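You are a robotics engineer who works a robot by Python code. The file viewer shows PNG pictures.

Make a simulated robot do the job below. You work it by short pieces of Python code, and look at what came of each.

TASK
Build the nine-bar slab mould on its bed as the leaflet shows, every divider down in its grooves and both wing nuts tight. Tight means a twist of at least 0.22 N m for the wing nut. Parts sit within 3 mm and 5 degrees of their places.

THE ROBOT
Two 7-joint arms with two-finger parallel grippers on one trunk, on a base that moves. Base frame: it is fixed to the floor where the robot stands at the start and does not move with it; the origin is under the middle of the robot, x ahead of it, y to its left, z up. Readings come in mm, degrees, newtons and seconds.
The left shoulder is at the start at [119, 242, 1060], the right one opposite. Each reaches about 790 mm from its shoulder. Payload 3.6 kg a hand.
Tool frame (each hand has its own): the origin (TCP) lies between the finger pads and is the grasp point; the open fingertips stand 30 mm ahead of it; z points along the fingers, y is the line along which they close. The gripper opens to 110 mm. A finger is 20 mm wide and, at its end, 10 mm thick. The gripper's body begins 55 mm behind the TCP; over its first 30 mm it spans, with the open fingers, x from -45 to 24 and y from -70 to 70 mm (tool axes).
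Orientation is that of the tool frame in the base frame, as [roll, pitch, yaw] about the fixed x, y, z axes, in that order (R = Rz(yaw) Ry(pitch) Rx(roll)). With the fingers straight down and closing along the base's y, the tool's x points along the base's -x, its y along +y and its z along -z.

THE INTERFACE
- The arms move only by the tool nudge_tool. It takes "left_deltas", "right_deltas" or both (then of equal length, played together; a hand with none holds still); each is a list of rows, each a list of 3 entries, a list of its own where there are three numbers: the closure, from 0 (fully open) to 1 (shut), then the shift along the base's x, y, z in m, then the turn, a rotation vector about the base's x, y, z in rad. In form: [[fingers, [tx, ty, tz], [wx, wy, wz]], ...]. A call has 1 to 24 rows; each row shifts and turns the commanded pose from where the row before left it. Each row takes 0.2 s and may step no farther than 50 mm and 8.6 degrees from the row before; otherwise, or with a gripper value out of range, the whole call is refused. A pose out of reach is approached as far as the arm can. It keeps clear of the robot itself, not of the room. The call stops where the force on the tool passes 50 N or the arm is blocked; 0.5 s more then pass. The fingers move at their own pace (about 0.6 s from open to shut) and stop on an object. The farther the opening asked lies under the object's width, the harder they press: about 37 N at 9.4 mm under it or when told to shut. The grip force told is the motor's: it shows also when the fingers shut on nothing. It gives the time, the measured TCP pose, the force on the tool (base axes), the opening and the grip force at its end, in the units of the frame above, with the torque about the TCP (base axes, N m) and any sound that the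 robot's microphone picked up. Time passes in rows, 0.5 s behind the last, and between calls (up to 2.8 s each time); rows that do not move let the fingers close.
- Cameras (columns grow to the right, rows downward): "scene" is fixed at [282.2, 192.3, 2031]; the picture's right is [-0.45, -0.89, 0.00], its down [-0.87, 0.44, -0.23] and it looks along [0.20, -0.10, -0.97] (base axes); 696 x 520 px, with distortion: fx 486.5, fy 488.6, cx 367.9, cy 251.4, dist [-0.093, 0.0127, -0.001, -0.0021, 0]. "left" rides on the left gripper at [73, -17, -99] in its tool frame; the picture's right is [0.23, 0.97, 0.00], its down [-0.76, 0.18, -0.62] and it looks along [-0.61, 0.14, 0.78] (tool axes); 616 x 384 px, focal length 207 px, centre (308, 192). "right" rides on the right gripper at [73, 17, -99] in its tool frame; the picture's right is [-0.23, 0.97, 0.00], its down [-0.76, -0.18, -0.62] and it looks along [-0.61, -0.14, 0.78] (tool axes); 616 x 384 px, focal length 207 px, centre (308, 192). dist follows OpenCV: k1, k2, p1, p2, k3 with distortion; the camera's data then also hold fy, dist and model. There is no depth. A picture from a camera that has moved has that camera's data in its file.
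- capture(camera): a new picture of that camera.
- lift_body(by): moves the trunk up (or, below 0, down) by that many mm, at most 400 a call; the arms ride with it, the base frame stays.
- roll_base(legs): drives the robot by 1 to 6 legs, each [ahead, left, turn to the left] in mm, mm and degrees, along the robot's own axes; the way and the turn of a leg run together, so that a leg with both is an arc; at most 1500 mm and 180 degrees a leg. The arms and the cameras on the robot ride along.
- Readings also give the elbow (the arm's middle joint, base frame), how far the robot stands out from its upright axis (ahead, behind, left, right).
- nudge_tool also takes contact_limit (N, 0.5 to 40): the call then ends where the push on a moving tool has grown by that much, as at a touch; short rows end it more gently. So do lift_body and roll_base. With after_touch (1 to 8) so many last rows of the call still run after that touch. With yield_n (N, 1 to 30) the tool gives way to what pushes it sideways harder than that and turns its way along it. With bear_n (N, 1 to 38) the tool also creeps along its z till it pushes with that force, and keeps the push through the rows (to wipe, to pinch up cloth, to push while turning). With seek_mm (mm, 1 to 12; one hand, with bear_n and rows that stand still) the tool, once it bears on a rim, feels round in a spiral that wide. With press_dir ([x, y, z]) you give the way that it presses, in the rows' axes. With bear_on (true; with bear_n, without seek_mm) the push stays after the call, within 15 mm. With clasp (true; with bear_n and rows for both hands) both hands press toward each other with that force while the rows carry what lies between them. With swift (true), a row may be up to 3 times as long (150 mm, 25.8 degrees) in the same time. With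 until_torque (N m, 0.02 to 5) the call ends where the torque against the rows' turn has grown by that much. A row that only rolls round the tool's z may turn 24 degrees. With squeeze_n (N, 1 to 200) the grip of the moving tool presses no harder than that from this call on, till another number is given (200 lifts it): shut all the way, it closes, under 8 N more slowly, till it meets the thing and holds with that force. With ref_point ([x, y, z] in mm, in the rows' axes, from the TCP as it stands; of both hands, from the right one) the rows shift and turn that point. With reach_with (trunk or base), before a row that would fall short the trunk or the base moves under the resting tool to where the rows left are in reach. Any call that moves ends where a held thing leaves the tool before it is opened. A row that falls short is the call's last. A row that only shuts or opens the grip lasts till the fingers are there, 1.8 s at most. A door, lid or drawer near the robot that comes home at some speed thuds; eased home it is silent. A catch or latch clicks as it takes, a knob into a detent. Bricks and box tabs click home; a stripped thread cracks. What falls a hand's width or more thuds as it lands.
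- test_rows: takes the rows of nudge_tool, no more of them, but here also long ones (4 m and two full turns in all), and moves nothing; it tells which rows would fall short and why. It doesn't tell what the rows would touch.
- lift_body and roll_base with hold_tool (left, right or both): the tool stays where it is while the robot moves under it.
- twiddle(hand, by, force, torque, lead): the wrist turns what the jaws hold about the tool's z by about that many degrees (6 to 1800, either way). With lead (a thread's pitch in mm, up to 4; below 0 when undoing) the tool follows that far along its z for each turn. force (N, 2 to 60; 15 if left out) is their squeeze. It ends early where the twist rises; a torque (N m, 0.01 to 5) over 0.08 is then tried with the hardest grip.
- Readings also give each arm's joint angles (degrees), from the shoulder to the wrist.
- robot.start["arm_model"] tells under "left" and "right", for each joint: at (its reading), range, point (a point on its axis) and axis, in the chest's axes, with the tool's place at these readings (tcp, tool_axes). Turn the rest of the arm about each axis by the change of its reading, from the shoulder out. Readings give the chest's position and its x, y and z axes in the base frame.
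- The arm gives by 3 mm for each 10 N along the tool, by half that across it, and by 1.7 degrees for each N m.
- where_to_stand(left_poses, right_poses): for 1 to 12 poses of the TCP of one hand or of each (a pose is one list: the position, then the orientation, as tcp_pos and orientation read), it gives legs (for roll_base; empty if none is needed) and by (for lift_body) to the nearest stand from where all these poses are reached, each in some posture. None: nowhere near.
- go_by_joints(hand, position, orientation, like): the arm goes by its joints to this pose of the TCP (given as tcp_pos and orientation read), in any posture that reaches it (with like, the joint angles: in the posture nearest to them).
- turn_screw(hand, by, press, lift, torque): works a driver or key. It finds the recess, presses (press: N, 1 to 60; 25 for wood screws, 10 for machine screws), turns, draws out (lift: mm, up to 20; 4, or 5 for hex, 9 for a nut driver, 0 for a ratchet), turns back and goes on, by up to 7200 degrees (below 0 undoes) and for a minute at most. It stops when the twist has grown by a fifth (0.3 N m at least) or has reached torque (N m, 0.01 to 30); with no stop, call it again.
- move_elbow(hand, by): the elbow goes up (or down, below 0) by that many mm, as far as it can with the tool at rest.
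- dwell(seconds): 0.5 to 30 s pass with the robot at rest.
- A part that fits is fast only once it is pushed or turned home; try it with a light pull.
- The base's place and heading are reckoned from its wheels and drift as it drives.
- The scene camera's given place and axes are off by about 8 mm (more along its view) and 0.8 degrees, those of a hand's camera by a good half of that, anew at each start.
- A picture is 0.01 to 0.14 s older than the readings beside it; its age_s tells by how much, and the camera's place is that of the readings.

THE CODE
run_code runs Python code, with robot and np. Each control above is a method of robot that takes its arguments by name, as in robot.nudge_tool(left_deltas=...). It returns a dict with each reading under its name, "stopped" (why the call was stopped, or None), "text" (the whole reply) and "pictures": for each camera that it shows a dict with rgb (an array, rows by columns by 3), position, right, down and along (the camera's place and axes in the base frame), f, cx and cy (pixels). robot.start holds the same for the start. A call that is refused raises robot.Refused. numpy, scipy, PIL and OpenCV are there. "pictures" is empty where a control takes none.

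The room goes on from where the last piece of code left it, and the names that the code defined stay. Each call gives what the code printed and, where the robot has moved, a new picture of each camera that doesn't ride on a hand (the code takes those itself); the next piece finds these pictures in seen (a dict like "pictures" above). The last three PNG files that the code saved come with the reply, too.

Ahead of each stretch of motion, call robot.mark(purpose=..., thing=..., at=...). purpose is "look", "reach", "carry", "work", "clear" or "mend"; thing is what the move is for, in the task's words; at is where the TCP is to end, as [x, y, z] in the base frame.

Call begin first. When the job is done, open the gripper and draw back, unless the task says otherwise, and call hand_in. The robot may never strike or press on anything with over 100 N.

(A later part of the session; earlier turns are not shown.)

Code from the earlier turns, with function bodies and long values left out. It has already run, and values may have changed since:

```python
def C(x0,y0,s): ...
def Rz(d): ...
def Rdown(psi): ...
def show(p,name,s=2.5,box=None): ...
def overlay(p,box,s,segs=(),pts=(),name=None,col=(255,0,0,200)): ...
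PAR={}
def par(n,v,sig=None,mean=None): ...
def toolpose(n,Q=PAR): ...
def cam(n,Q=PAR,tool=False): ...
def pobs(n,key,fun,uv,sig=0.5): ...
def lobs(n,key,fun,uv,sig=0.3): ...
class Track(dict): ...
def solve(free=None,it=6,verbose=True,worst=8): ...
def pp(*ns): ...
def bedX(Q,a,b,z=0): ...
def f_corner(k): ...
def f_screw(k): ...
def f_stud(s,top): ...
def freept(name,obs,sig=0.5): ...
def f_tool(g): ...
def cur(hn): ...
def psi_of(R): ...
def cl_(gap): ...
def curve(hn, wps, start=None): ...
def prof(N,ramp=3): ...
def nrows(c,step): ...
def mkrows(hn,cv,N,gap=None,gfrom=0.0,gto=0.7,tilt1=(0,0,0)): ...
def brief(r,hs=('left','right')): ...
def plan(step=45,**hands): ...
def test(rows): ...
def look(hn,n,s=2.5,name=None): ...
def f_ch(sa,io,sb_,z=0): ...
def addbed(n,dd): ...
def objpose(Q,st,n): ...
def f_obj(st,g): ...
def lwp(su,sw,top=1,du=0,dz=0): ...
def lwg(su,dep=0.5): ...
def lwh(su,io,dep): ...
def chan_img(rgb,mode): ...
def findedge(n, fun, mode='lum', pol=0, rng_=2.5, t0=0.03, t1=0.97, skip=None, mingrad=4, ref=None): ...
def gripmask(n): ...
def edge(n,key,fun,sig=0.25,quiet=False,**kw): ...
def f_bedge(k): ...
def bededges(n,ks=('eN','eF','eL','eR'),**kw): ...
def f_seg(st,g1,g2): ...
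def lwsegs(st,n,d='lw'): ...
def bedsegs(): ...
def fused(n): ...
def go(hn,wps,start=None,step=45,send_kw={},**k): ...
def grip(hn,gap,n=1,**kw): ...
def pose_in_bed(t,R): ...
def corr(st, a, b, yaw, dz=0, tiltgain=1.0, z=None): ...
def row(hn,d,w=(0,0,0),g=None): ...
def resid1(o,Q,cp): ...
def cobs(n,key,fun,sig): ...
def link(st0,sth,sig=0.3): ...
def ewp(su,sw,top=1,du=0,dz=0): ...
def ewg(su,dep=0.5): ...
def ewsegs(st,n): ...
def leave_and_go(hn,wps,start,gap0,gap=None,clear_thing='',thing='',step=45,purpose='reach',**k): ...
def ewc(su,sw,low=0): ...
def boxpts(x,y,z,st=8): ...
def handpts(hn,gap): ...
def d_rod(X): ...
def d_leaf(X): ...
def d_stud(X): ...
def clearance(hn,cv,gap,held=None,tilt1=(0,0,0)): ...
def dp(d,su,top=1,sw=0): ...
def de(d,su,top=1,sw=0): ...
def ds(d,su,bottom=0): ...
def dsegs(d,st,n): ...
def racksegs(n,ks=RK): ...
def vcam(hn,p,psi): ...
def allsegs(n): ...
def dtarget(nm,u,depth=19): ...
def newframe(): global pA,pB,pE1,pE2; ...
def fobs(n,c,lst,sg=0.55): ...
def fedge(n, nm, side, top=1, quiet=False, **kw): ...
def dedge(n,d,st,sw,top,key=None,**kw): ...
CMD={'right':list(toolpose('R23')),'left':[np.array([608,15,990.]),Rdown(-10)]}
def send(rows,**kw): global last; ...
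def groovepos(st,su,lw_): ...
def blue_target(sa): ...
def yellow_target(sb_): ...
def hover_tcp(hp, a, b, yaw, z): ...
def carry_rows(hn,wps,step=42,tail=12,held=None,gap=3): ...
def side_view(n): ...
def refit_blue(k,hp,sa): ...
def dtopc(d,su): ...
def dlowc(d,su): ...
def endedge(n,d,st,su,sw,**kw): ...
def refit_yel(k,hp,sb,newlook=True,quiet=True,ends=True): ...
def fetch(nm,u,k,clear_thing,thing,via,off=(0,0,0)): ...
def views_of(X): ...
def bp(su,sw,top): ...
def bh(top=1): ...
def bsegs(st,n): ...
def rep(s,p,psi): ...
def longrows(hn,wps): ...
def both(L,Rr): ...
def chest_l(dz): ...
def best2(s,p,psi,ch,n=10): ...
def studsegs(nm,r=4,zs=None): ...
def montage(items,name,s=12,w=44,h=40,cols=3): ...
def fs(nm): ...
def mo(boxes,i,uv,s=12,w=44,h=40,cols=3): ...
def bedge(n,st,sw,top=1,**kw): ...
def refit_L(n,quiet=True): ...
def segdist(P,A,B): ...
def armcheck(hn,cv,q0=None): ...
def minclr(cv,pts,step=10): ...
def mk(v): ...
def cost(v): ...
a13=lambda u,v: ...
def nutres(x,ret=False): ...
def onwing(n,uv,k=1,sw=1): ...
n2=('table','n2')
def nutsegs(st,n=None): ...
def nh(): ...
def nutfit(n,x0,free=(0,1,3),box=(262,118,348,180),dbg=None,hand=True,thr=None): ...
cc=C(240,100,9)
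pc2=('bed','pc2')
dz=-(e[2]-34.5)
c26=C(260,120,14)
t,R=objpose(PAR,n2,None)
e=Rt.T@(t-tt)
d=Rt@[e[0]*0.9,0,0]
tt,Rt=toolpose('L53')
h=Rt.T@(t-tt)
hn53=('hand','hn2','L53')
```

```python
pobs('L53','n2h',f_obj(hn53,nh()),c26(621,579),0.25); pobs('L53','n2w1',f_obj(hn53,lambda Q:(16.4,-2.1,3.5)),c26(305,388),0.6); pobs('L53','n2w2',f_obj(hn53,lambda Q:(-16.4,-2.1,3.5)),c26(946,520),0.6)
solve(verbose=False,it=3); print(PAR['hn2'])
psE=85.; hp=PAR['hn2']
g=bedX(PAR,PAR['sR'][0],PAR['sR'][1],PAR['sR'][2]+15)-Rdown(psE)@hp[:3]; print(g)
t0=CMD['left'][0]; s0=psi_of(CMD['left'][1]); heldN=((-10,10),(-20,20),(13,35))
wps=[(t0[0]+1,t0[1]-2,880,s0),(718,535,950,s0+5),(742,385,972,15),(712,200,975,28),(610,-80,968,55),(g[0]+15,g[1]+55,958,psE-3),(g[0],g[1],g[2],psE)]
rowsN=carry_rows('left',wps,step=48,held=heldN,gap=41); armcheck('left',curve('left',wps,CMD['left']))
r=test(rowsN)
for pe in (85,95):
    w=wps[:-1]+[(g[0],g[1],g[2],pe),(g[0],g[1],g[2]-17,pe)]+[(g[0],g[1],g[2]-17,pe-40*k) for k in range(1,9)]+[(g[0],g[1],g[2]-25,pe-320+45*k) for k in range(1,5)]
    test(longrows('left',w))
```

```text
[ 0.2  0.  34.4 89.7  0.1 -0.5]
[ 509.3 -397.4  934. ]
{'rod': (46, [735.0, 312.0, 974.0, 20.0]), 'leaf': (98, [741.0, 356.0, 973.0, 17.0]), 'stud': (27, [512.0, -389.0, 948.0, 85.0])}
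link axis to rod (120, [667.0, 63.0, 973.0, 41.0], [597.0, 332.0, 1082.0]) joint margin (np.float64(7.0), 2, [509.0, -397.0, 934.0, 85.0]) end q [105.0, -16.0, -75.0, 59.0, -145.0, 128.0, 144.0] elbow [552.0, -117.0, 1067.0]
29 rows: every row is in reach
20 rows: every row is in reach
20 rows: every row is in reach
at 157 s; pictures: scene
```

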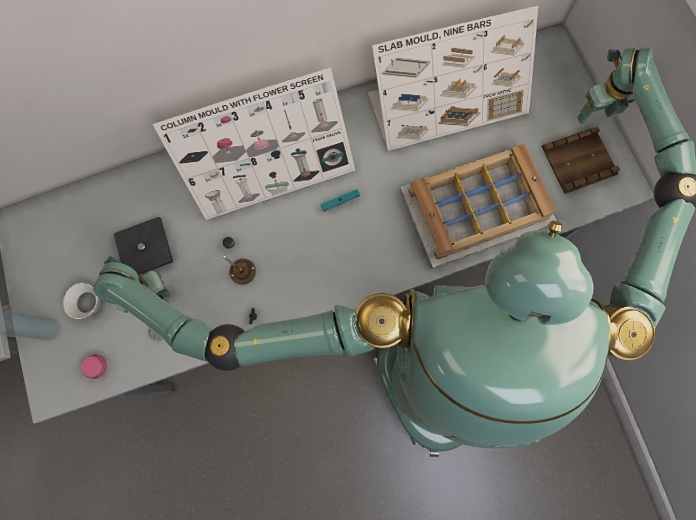

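```python
psE=92.; g=bedX(PAR,PAR['sR'][0],PAR['sR'][1],PAR['sR'][2]+15)-Rdown(psE)@hp[:3]
wps=[(t0[0]+1,t0[1]-2,880,s0),(718,535,950,s0+5),(742,385,972,15),(712,200,975,30),(610,-80,968,58),(g[0]+15,g[1]+55,958,psE-3),(g[0],g[1],g[2],psE)]
rowsN=carry_rows('left',wps,step=48,held=heldN,gap=41); r=test(rowsN)
if 'every row' in r['text']:
    robot.mark(purpose='carry',thing='wing nut',at=g.round().tolist()); r=send(rowsN)
    look('left','L54'); look('right','R54'); hn54=('hand','hn2','L54')
    overlay(cam('L54'),(0,0,616,384),2.6,bsegs(pc2,None)+allsegs('L54'),name='b.png')
    overlay(cam('L54'),(260,90,350,185),13,nutsegs(hn54)+studsegs('sR',4,(PAR['sR'][2]-1,56))+bsegs(pc2,None),name='a.png',col=(255,0,0,120))
    show(cam('R54'),'c.png',5,(0,120,260,320))
```

```text
{'rod': (46, [735.0, 312.0, 974.0, 20.0]), 'leaf': (98, [741.0, 356.0, 973.0, 17.0]), 'stud': (27, [512.0, -389.0, 948.0, 92.0])}
29 rows: every row is in reach
t 163.8 stopped: None
left [510.5, -395.9, 933.9] [-179.8, -0.2, 92.1] F [0.3, 0.2, 0.2] T [-0.02, 0.0, 0.0] gap 40.3 37.0 
     q [105.4, -15.4, -76.0, 60.0, -142.9, 127.7, 151.8] elb [555.6, -114.7, 1067.9]
  | left joints allow a turn about the tool's z of: [330.0, -30.0]
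chest [220.8, -72.1, 1068.4] [137.4, -20.9, -30.5]
left meas-cmd [ 1.2  1.5 -0.1] [0.19, 0.21, 0.1]
at 164 s; pictures: scene, b.png, a.png, c.png
```

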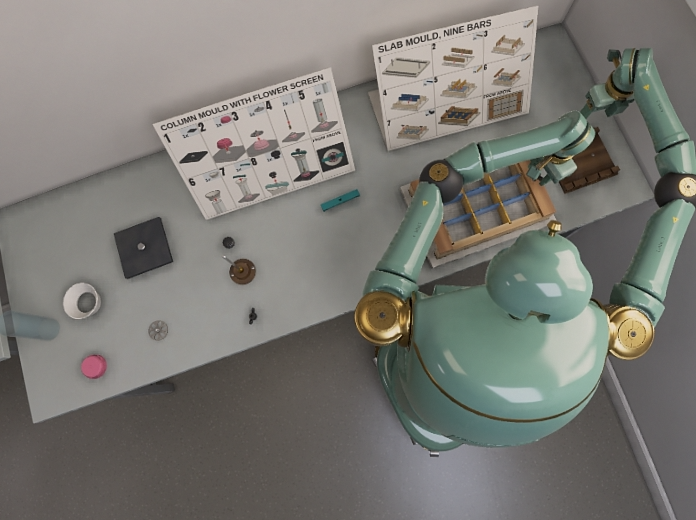

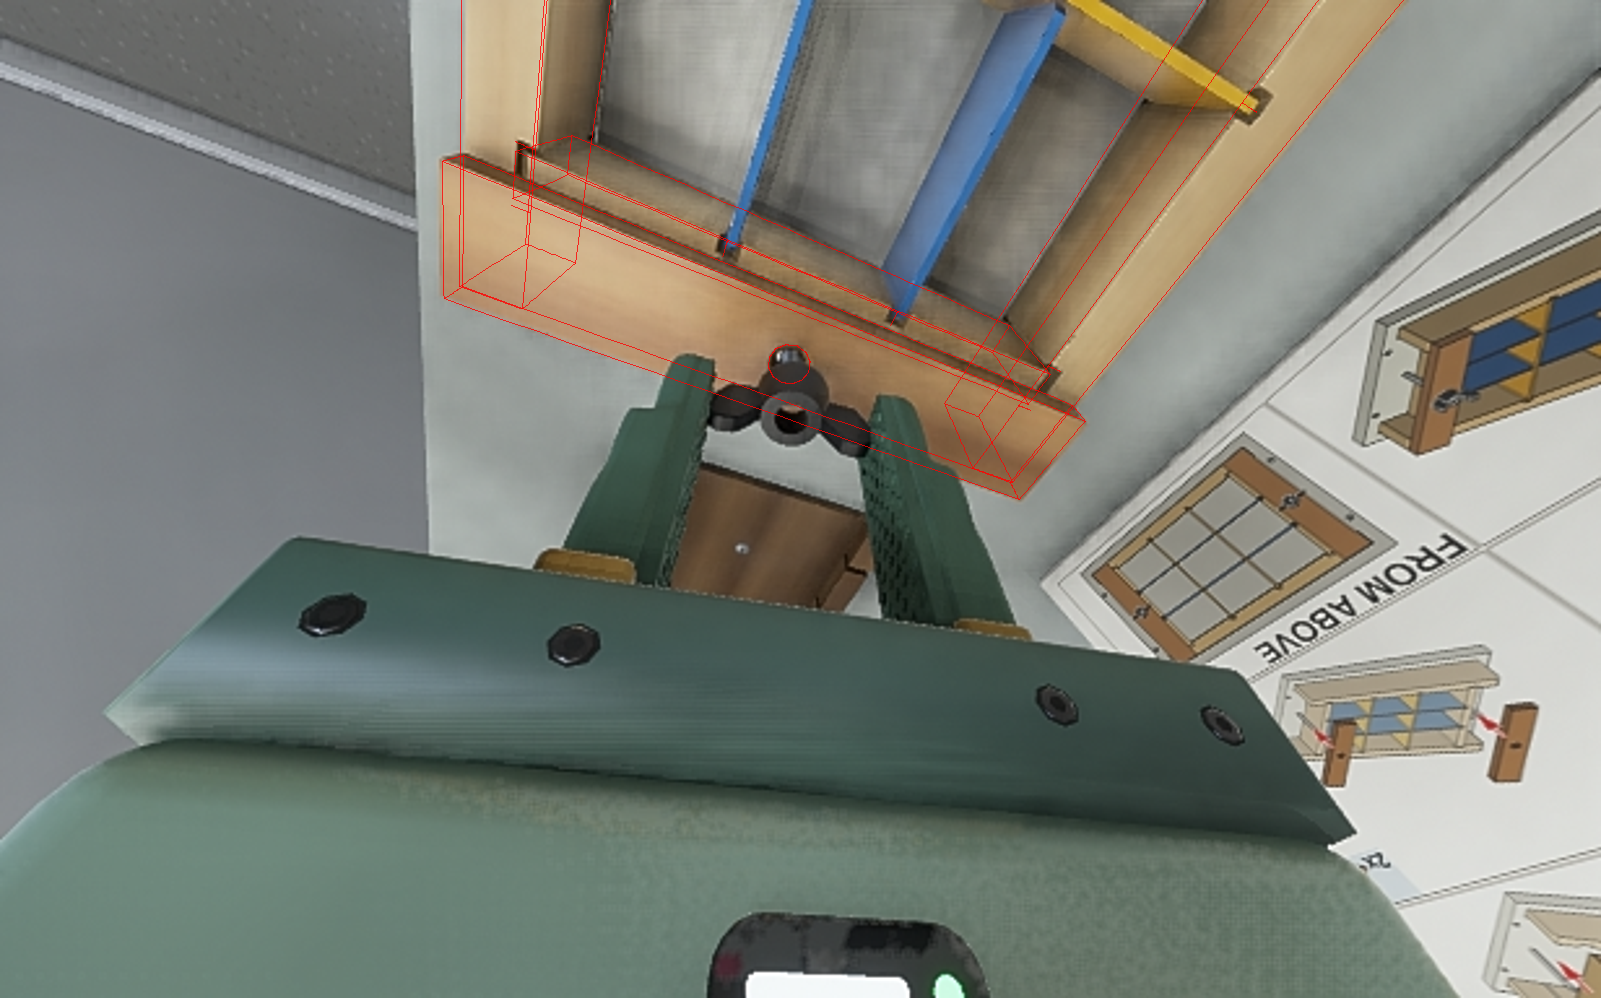

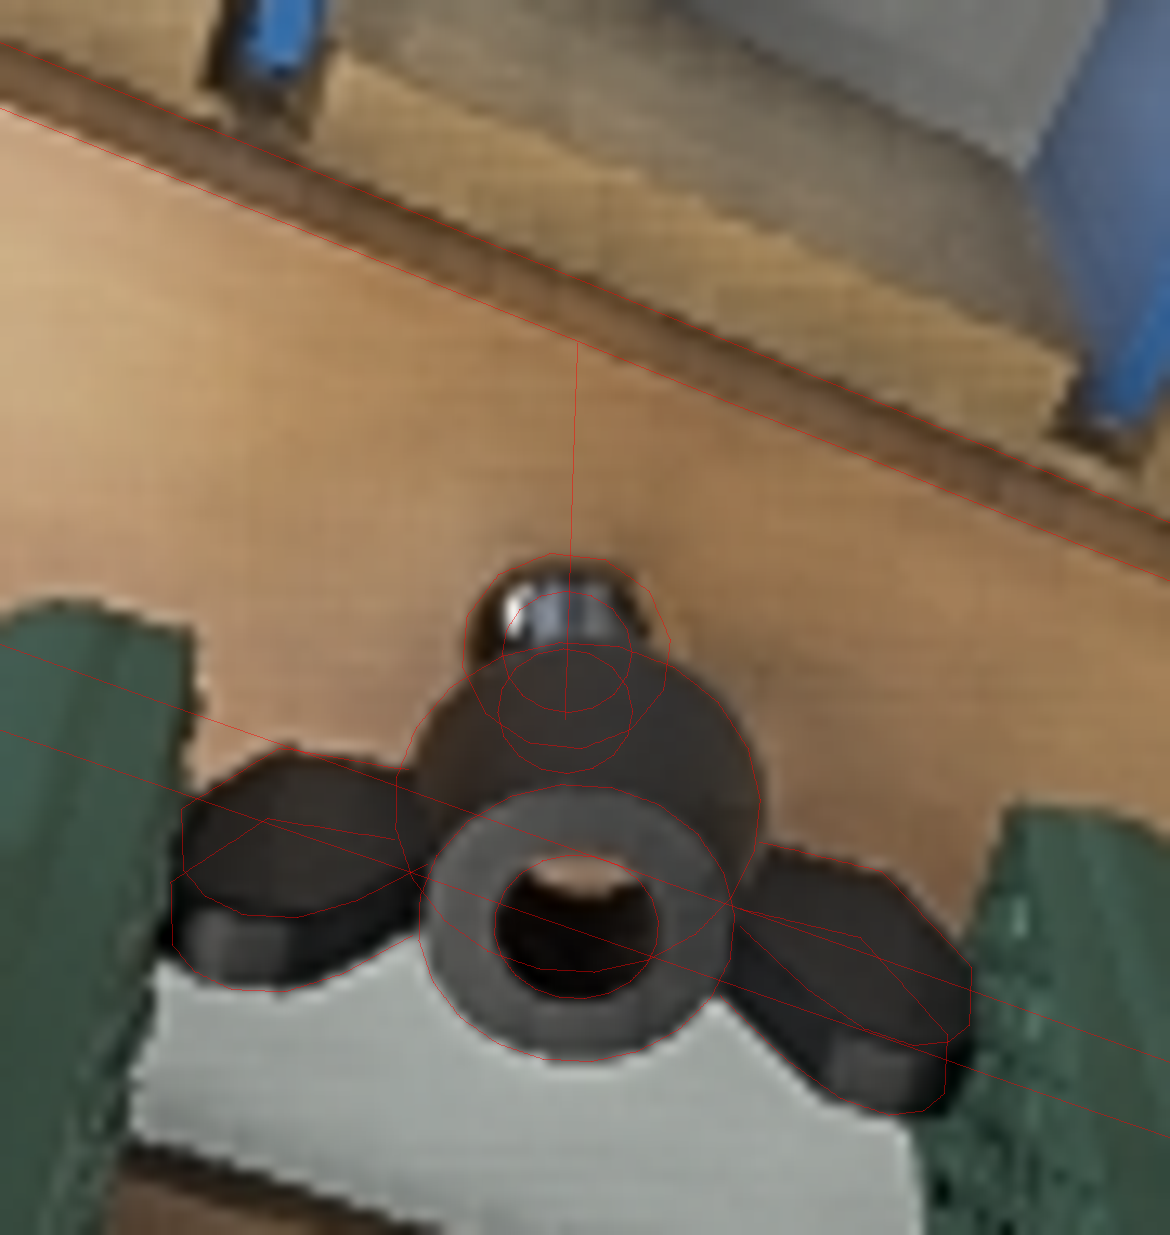

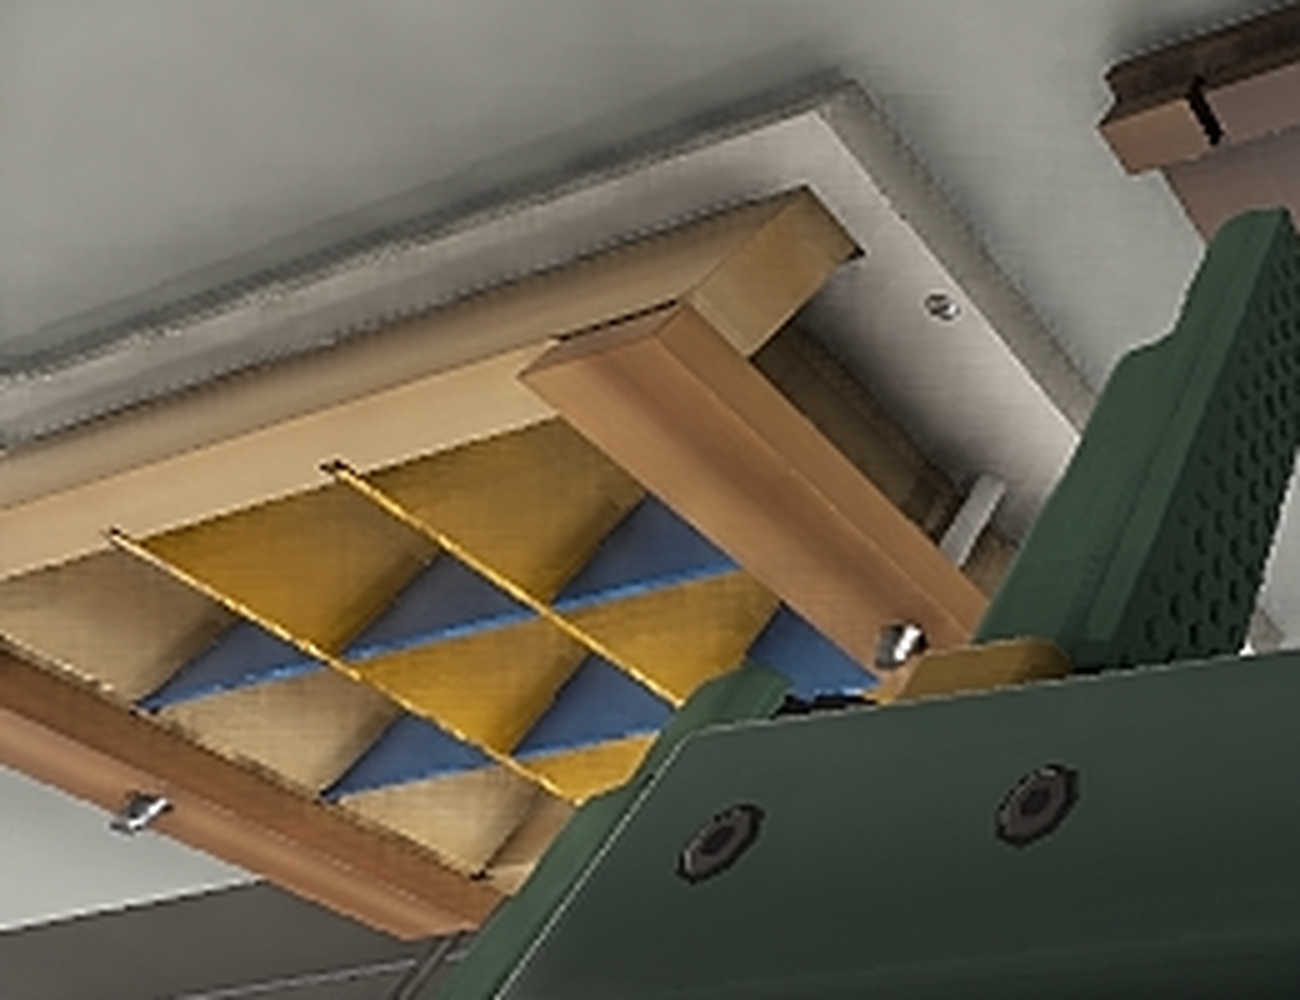

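```python
def topedge(n,key,st,g1,g2,ref,mode='wood',**kw):
    R=objpose(PAR,st,None)[1]; edge(n,key,f_seg(st,g1,g2),mode=mode,ref=R@np.array(ref,float),**kw)
def refit_R(n,quiet=True):
    fedge(n,'A',1,t0=0.14,t1=0.86,quiet=quiet); fedge(n,'B',1,t0=0.14,t1=0.86,quiet=quiet)
    bedge(n,pc2,-1,quiet=quiet)
    topedge(n,'c2e-',pc2,bp(-1,-1,1),bp(-1,1,1),(1,0,0),t0=0.15,t1=0.85,quiet=quiet); topedge(n,'c2e+',pc2,bp(1,-1,1),bp(1,1,1),(-1,0,0),t0=0.15,t1=0.85,quiet=quiet)
    topedge(n,'c2in',pc2,bp(-1,1,1),bp(1,1,1),(0,-1,0),mode='lum',quiet=quiet)
par('pc2',[0,-142.4,45,0,0,0],[0.4,0.4,0.3,1,0.3,0.1])
refit_R('L54',False); solve(verbose=False,it=3)
print(pose_in_bed(*objpose(PAR,hn54,None)).round(2).tolist(),PAR['sR'],PAR['pc2'],PAR['v_L54'],toolpose('L54')[0]-CMD['left'][0])
overlay(cam('L54'),(285,120,325,160),24,studsegs('sR',4,(PAR['sR'][2]-1,56,53))+bsegs(pc2,None),name='a.png',col=(255,0,0,120))
```

```text
L54 A_1_1 pts 59/59 sd 0.20 off [1.57, 1.51]
L54 B_1_1 pts 265/265 sd 0.20 off [-1.52, -1.06]
L54 pc2_-1_1 pts 136/314 sd 0.20 off [-0.4, 0.29]
L54 c2e- pts 53/53 sd 0.25 off [-1.08, -1.37]
L54 c2e+ pts 40/40 sd 0.20 off [1.12, 1.39]
L54 c2in pts 357/358 sd 0.20 off [-0.58, 0.35]
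[-0.15, -141.0, 78.77, -171.1, -0.38, 0.3] [   0.1 -142.3   65.1] [  -0.4 -142.2   45.3   -0.2    0.1    0. ] [-0.5 -0.1 -0.4 -0.   0.   0. ] [ 0.2  1.2 -1.3]
at 164 s; pictures: a.png
```

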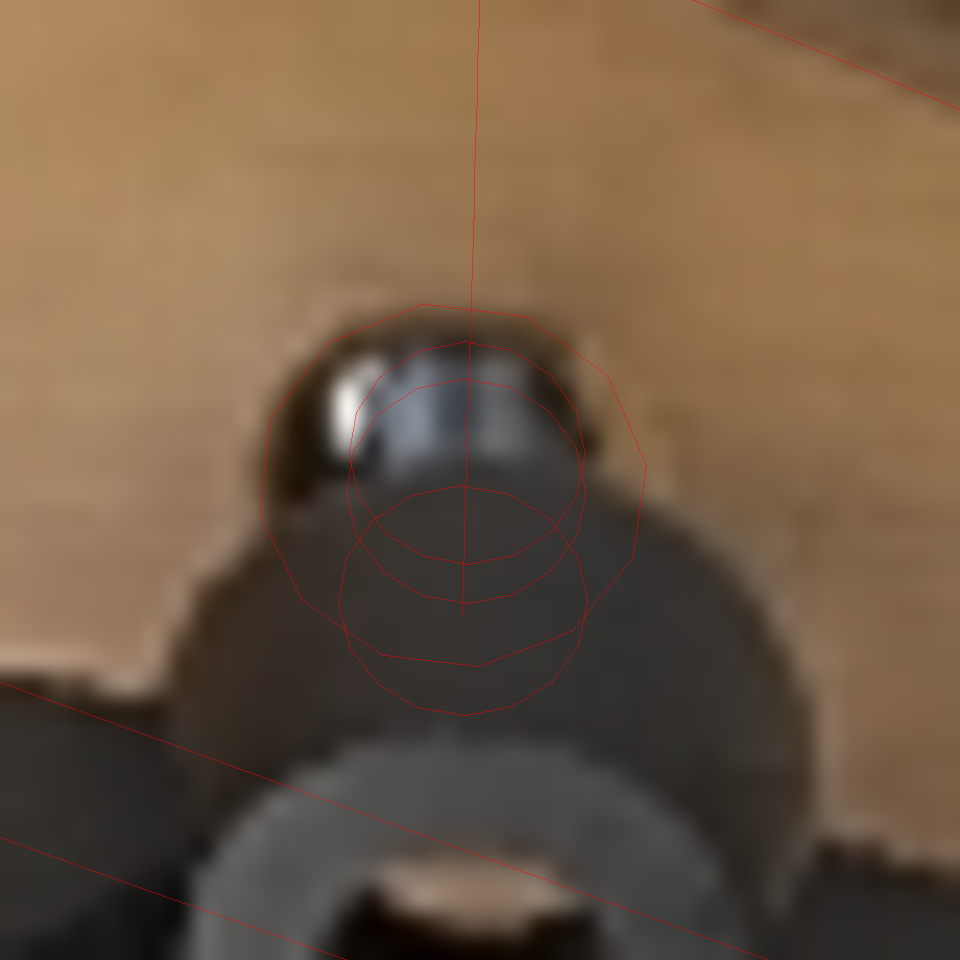

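```python
SRt=np.array([-0.25,-142.3])
pb=pose_in_bed(*objpose(PAR,hn54,None)); d=Rz(PAR['bed'][3])@np.r_[(SRt-pb[:2])*0.8,68.2-pb[2]]; print(d)
robot.mark(purpose='carry',thing='wing nut',at=[509,-397,918])
r=send({'left':[row('left',d*f) for f in (0.45,0.35,0.2)]},contact_limit=3)
look('left','L55'); hn55=('hand','hn2','L55'); refit_R('L55',False); solve(verbose=False,it=3)
print(pose_in_bed(*objpose(PAR,hn55,None)).round(2).tolist(),PAR['sR'],PAR['pc2'],PAR['v_L55'],toolpose('L55')[0]-CMD['left'][0])
overlay(cam('L55'),(260,100,350,185),13,nutsegs(hn55)+studsegs('sR',4,(PAR['sR'][2]-1,56))+bsegs(pc2,None),name='a.png',col=(255,0,0,120))
look('right','R55'); overlay(cam('R55'),(140,225,205,275),16,nutsegs(hn55)+studsegs('sR',4,(PAR['sR'][2]-1,56)),name='c.png',col=(255,0,0,100))
```

```text
[ -0.2  -1.  -10.6]
t 164.8 stopped: None
left [509.5, -398.2, 921.5] [-179.8, -0.2, 92.1] F [-0.1, -0.1, -0.2] T [-0.03, -0.02, -0.03] gap 40.3 36.8 
     q [104.1, -15.7, -76.4, 59.6, -143.3, 126.6, 152.2] elb [556.0, -118.0, 1059.2]
  | left joints allow a turn about the tool's z of: [330.0, -30.0]
chest [220.8, -72.2, 1068.4] [137.4, -20.9, -30.5]
left meas-cmd [ 0.4  0.2 -2. ] [0.19, 0.21, 0.1]
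L55 A_1_1 pts 56/56 sd 0.20 off [-1.54, -1.37]
L55 B_1_1 pts 278/278 sd 0.20 off [0.73, 0.5]
L55 pc2_-1_1 pts 161/335 sd 0.20 off [0.67, 0.6]
L55 c2e- pts 58/58 sd 0.20 off [-1.59, -1.7]
L55 c2e+ pts 42/42 sd 0.20 off [-0.22, -0.2]
L55 c2in pts 374/385 sd 0.20 off [0.85, 0.77]
[0.13, -142.92, 67.88, -171.11, -0.36, 0.27] [   0.1 -142.3   65.1] [  -0.5 -142.3   45.4   -0.2    0.1    0. ] [ 0.5  0.2 -0.2  0.  -0.  -0. ] [ 0.4  0.3 -1.6]
at 165 s; pictures: scene, a.png, c.png
```

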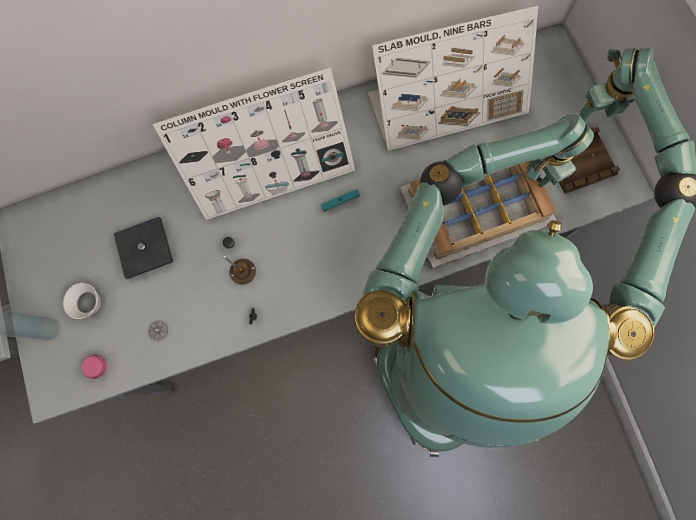

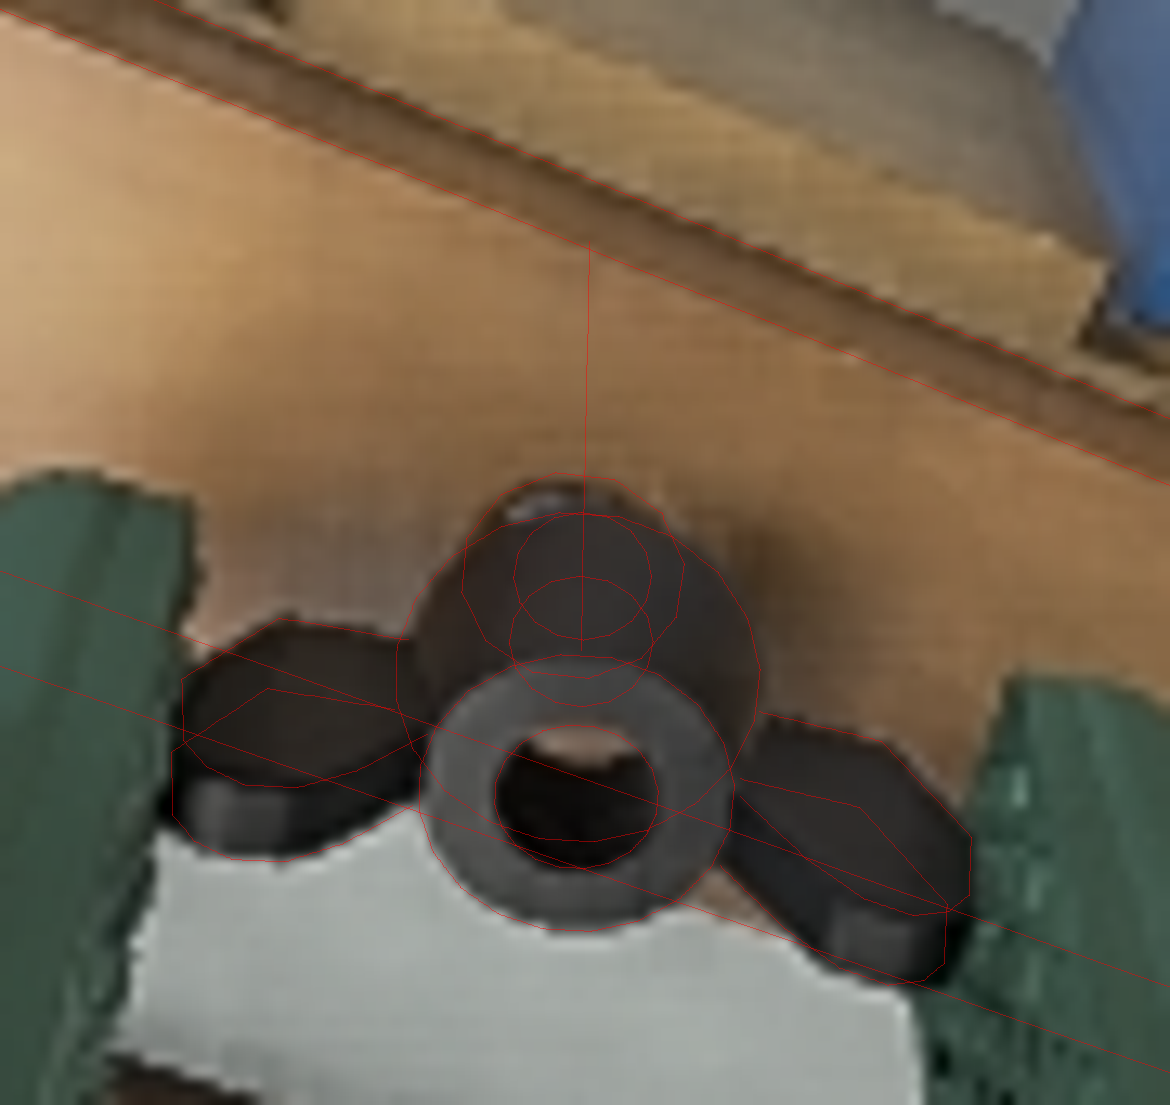

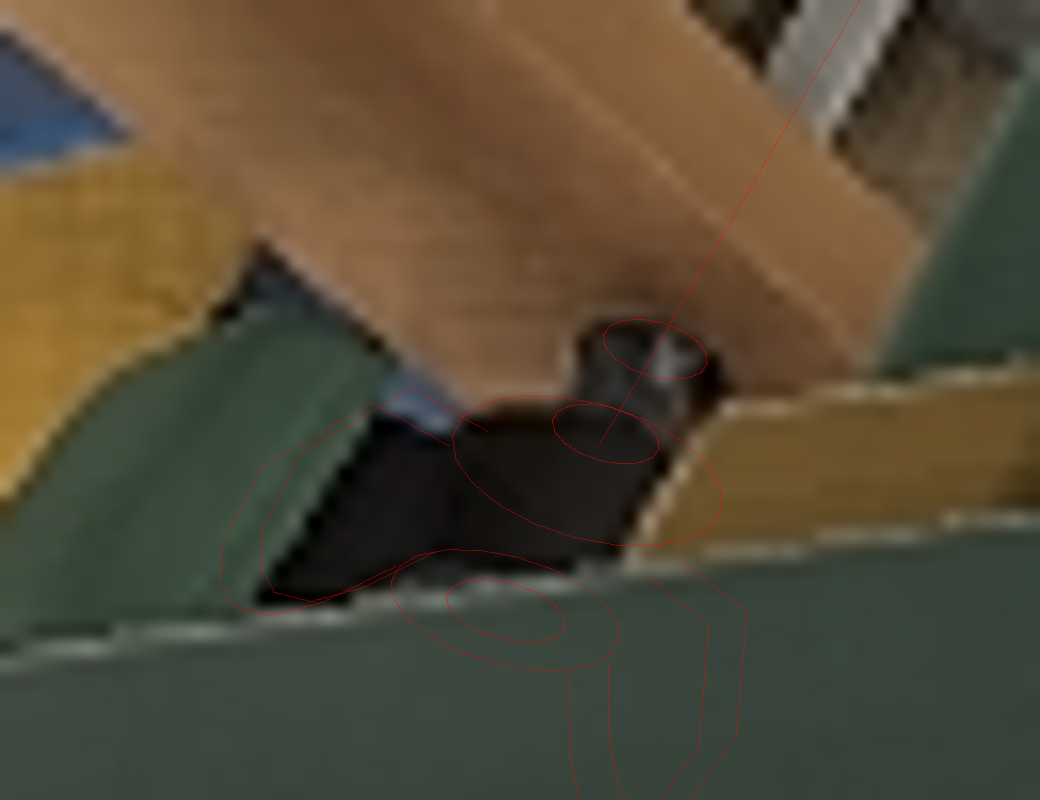

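```python
pb=pose_in_bed(*objpose(PAR,hn55,None)); d=Rz(PAR['bed'][3])@np.r_[(SRt-pb[:2])*0.9,-1]; print(d)
r=send({'left':[row('left',d)]+[row('left',[0,0,-1])]*9},contact_limit=3)
def nutlook(k,hp='hn2',refit=refit_R,quiet=True):
    n='L%d'%k; look('left',n); st=('hand',hp,n); refit(n,quiet); solve(verbose=False,it=3)
    print('nut in bed',pose_in_bed(*objpose(PAR,st,None)).round(2).tolist(),'tool-cmd',toolpose(n)[0]-CMD['left'][0]); return st
hn56=nutlook(56)
overlay(cam('L56'),(260,100,350,185),13,nutsegs(hn56)+studsegs('sR',4,(PAR['sR'][2]-1,56))+bsegs(pc2,None),name='a.png',col=(255,0,0,120))
```

```text
[-0.3  0.6 -1. ]
t 167.0 stopped: stopped in row 8 (left hand): the force on the tool changed by as much as was asked; the commanded pose now lies on the row's line, as far along as the tool got
left [509.8, -398.3, 917.1] [-179.8, -0.2, 92.1] F [2.4, 0.7, -0.8] T [-0.02, -0.03, 0.01] gap 40.6 36.9 
     q [103.4, -15.5, -76.5, 60.0, -143.5, 126.1, 152.7] elb [554.4, -118.6, 1057.3]
  | left joints allow a turn about the tool's z of: [330.0, -30.0]
  | stopped in row 8 (left hand): the force on the tool changed by as much as was asked; the commanded pose now lies on the row's line, as far along as the tool got
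chest [220.9, -72.1, 1068.3] [137.4, -20.9, -30.5]
left meas-cmd [ 1.  -0.5  0. ] [0.19, 0.21, 0.1]
nut in bed [0.15, -142.44, 62.4, -171.1, -0.35, 0.29] tool-cmd [ 0.7  0.2 -0.6]
at 167 s; pictures: scene, a.png
```

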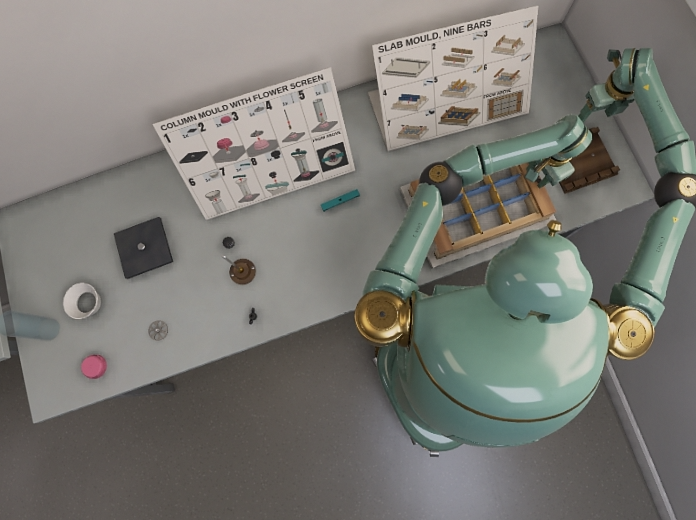

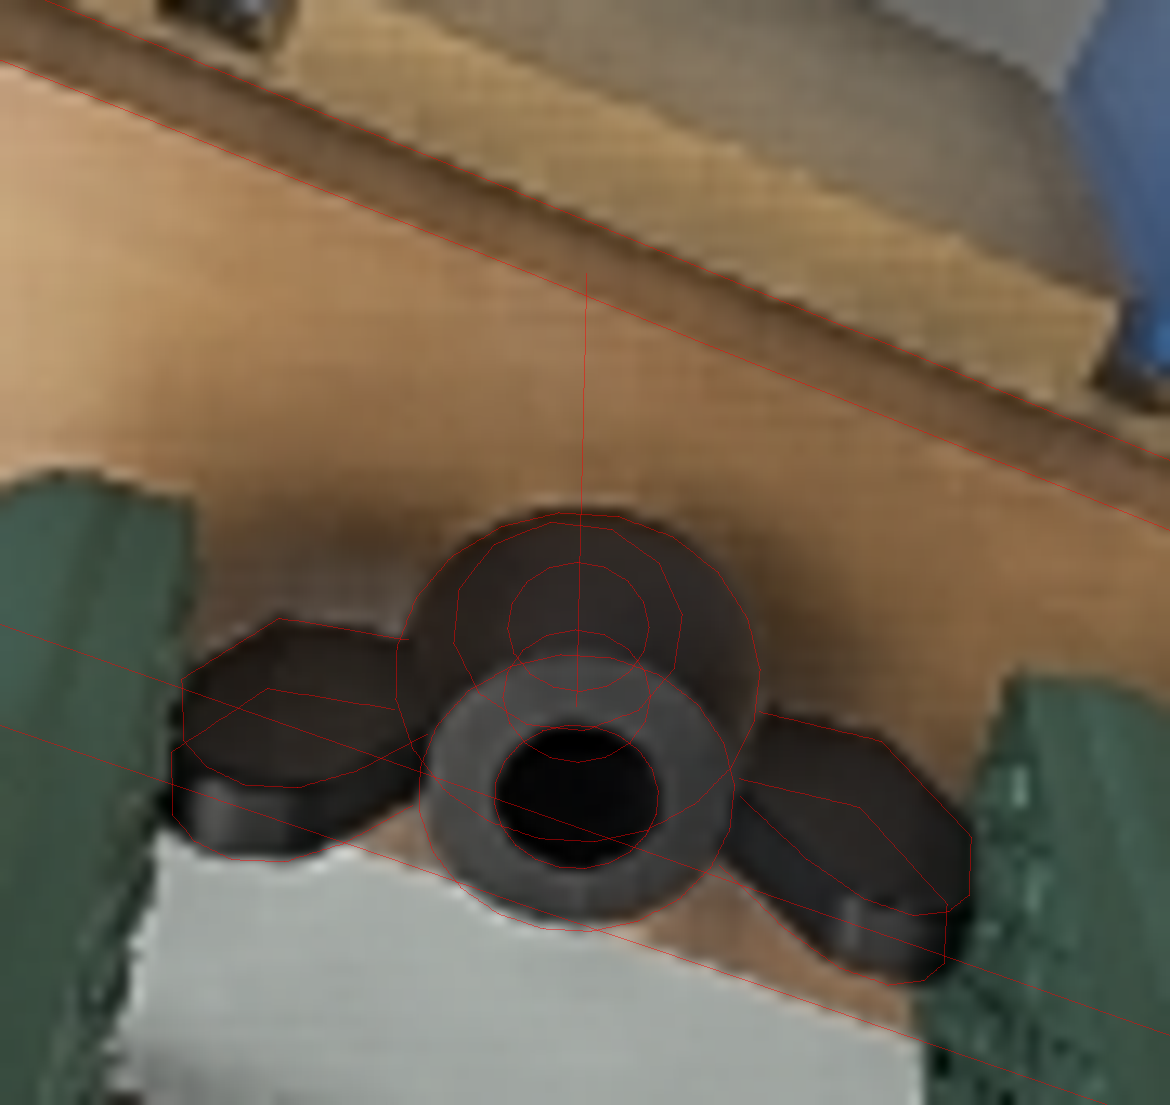

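```python
def turn(deg,n,g=None): return [row('left',[0,0,0],[0,0,np.radians(deg/n)],g=g) for i in range(n)]
rows=[row('left',[0.5,0,0],[0,0,np.radians(-6)])]+turn(-294,14)
r=test({'left':rows})
if 'every row' in r['text']:
    robot.mark(purpose='work',thing='wing nut',at=[510,-398,916])
    r=send({'left':rows},bear_n=3,until_torque=0.15)
    print(r['text'][-900:])
    hn57=nutlook(57,quiet=False)
    overlay(cam('L57'),(260,100,350,185),13,nutsegs(hn57)+studsegs('sR',4,(PAR['sR'][2]-1,56))+bsegs(pc2,None),name='a.png',col=(255,0,0,120))
    overlay(cam('L57'),(0,0,616,384),2.6,bsegs(pc2,None)+allsegs('L57'),name='b.png')
```

```text
15 rows: every row is in reach
t 170.5 stopped: None
left [509.4, -397.1, 915.9] [-180.0, 0.1, 151.7] F [2.7, 1.9, 4.3] T [0.04, -0.04, 0.02] gap 40.6 36.9 
     q [120.4, -15.1, -102.6, 60.6, -100.3, 99.7, -135.4] elb [551.9, -112.6, 1131.8]
  | left joints allow a turn about the tool's z of: [30.0, -330.0]
chest [220.7, -71.7, 1068.4] [137.4, -20.9, -30.5]
left meas-cmd [ 0.1  0.7 -1.2] [-0.05, -0.09, -0.3]
_pos: [509.4, -397.1, 915.9]
left_orientation: [-180.0, 0.1, 151.7]
left_force: [2.7, 1.9, 4.3]
left_torque: [0.04, -0.04, 0.02]
left_finger_gap: 40.6
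left_grasp_force: 36.9
left_joint angles: [120.4, -15.1, -102.6, 60.6, -100.3, 99.7, -135.4]
left_elbow: [551.9, -112.6, 1131.8]
right_tcp_pos: [576.6, -613.6, 946.1]
right_orientation: [179.9, 0.1, -12.2]
right_force: [0.3, 0.0, -0.4]
right_torque: [0.0, -0.02, -0.01]
right_finger_gap: 69.8
right_grasp_force: 0.1
right_joint angles: [117.2, 27.8, -100.0, 49.1, -117.0, 114.1, -35.4]
right_elbow: [298.8, -535.5, 1114.7]
left joints allow a turn about the tool's z of: [30.0, -330.0]
trunk travel left (down, up): [-181.0, 582.0]
robot x, y, heading: [137.4, -20.9, -30.5]
stands out: [782.0, 292.0, 307.0, 428.0]
chest position: [220.7, -71.7, 1068.4]
chest axes: [[0.8277, -0.4898, -0.2739], [0.5092, 0.8606, -0.0003], [0.2358, -0.1393, 0.9618]]
L57 A_1_1 none
L57 B_1_1 pts 286/346 sd 0.20 off [-0.63, -0.19]
L57 pc2_-1_1 pts 292/339 sd 0.20 off [-1.86, -0.98]
L57 c2e- none
L57 c2e+ none
L57 c2in pts 194/324 sd 0.21 off [-1.46, -0.88]
nut in bed [0.09, -142.24, 61.45, -111.46, -0.31, -0.5] tool-cmd [ 0.2  0.6 -1.6]
at 170 s; pictures: scene, a.png, b.png
```

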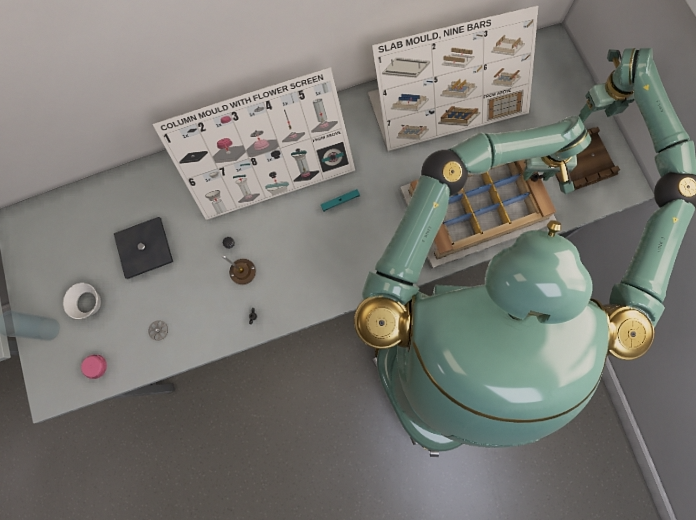

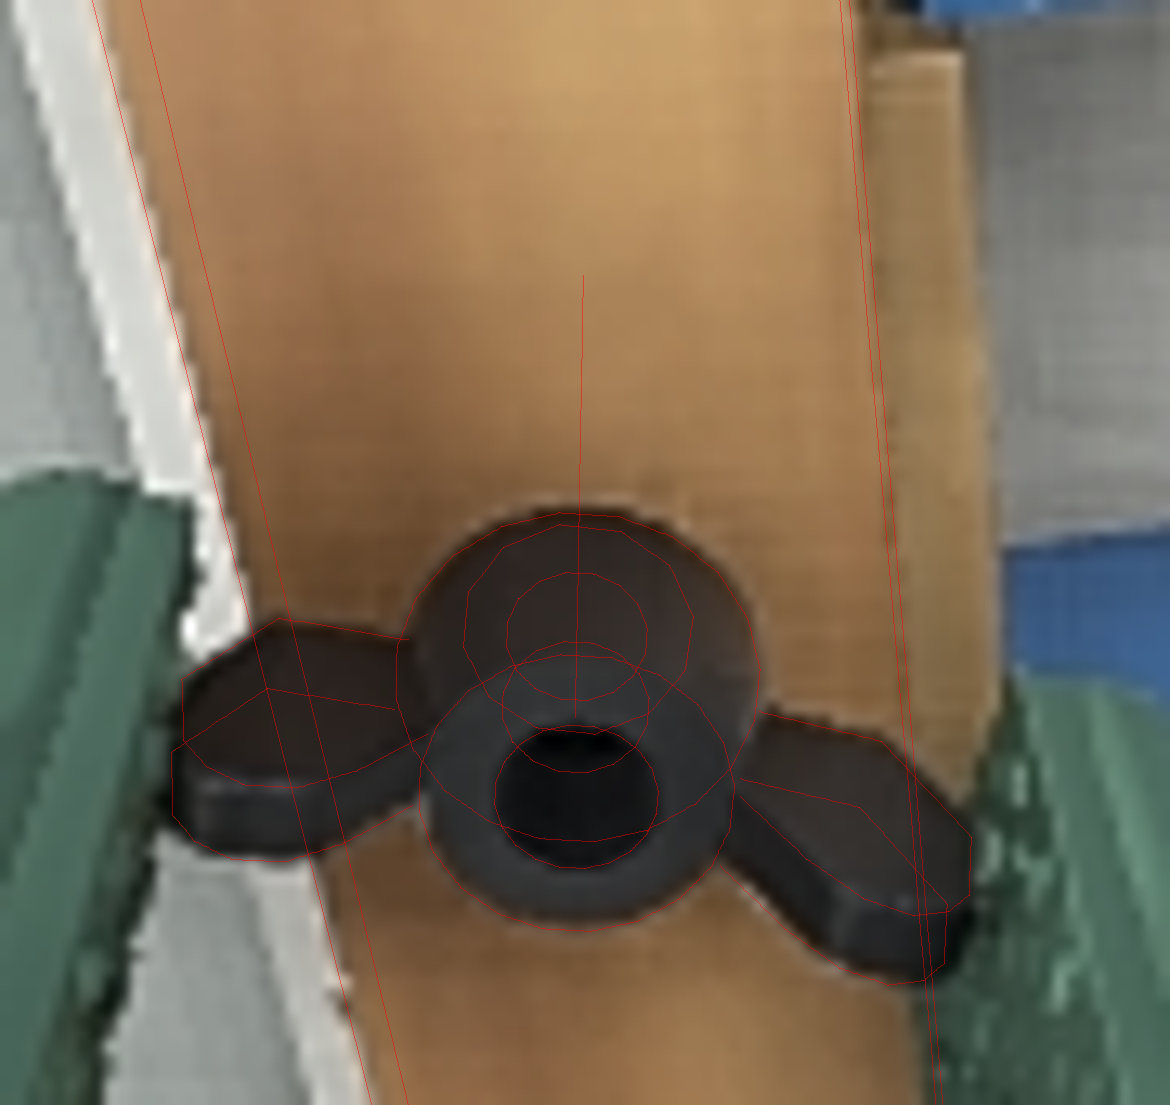

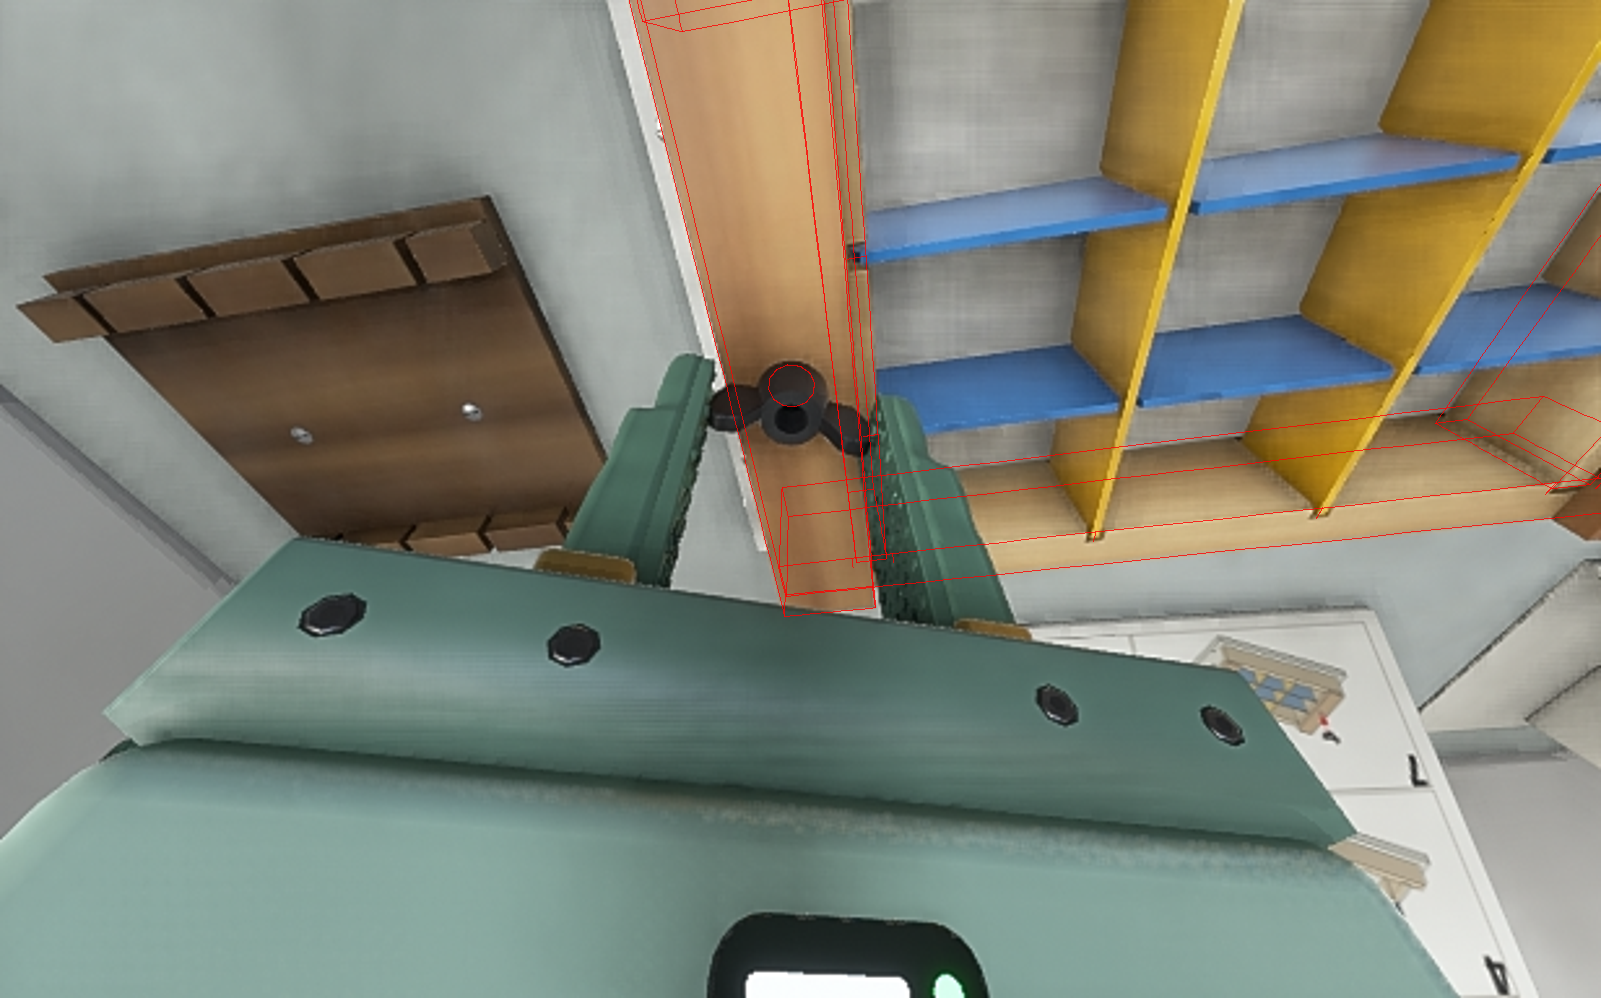

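```python
GOPEN,GRUN=52,36
def back_rows(d=(0,0,-0.6),deg=180,gclose=GRUN):
    return [row('left',[0,0,0],g=GOPEN),row('left',d,[0,0,np.radians(8)],g=GOPEN)]+turn(deg-8,8,g=GOPEN)+[row('left',[0,0,0],g=gclose)]
CMD['left'][0][2]=cur('left')[0][2]-1.3
rows=back_rows((0.4,0.3,0.9))
r=test({'left':rows})
if 'every row' in r['text']:
    r=send({'left':rows})
    hn58=nutlook(58)
    overlay(cam('L58'),(260,100,350,185),13,nutsegs(hn58)+studsegs('sR',4,(PAR['sR'][2]-1,56))+bsegs(pc2,None),name='a.png',col=(255,0,0,120))
```

```text
11 rows: every row is in reach
t 173.8 stopped: None
left [509.1, -397.1, 915.4] [-179.8, 0.0, -28.2] F [-0.4, 2.7, 0.1] T [0.02, -0.02, 0.03] gap 40.8 18.0 
     q [115.4, -14.6, -95.2, 60.4, -112.4, 107.0, 42.7] elb [556.7, -111.9, 1106.7]
  | left joints allow a turn about the tool's z of: [210.0, -150.0]
chest [220.6, -71.9, 1068.4] [137.4, -20.9, -30.5]
left meas-cmd [-0.6  0.4 -0.1] [0.18, -0.09, -0.2]
nut in bed [0.71, -142.28, 60.69, 68.6, 0.45, 0.35] tool-cmd [ 0.1  0.3 -0.8]
at 174 s; pictures: scene, a.png
```

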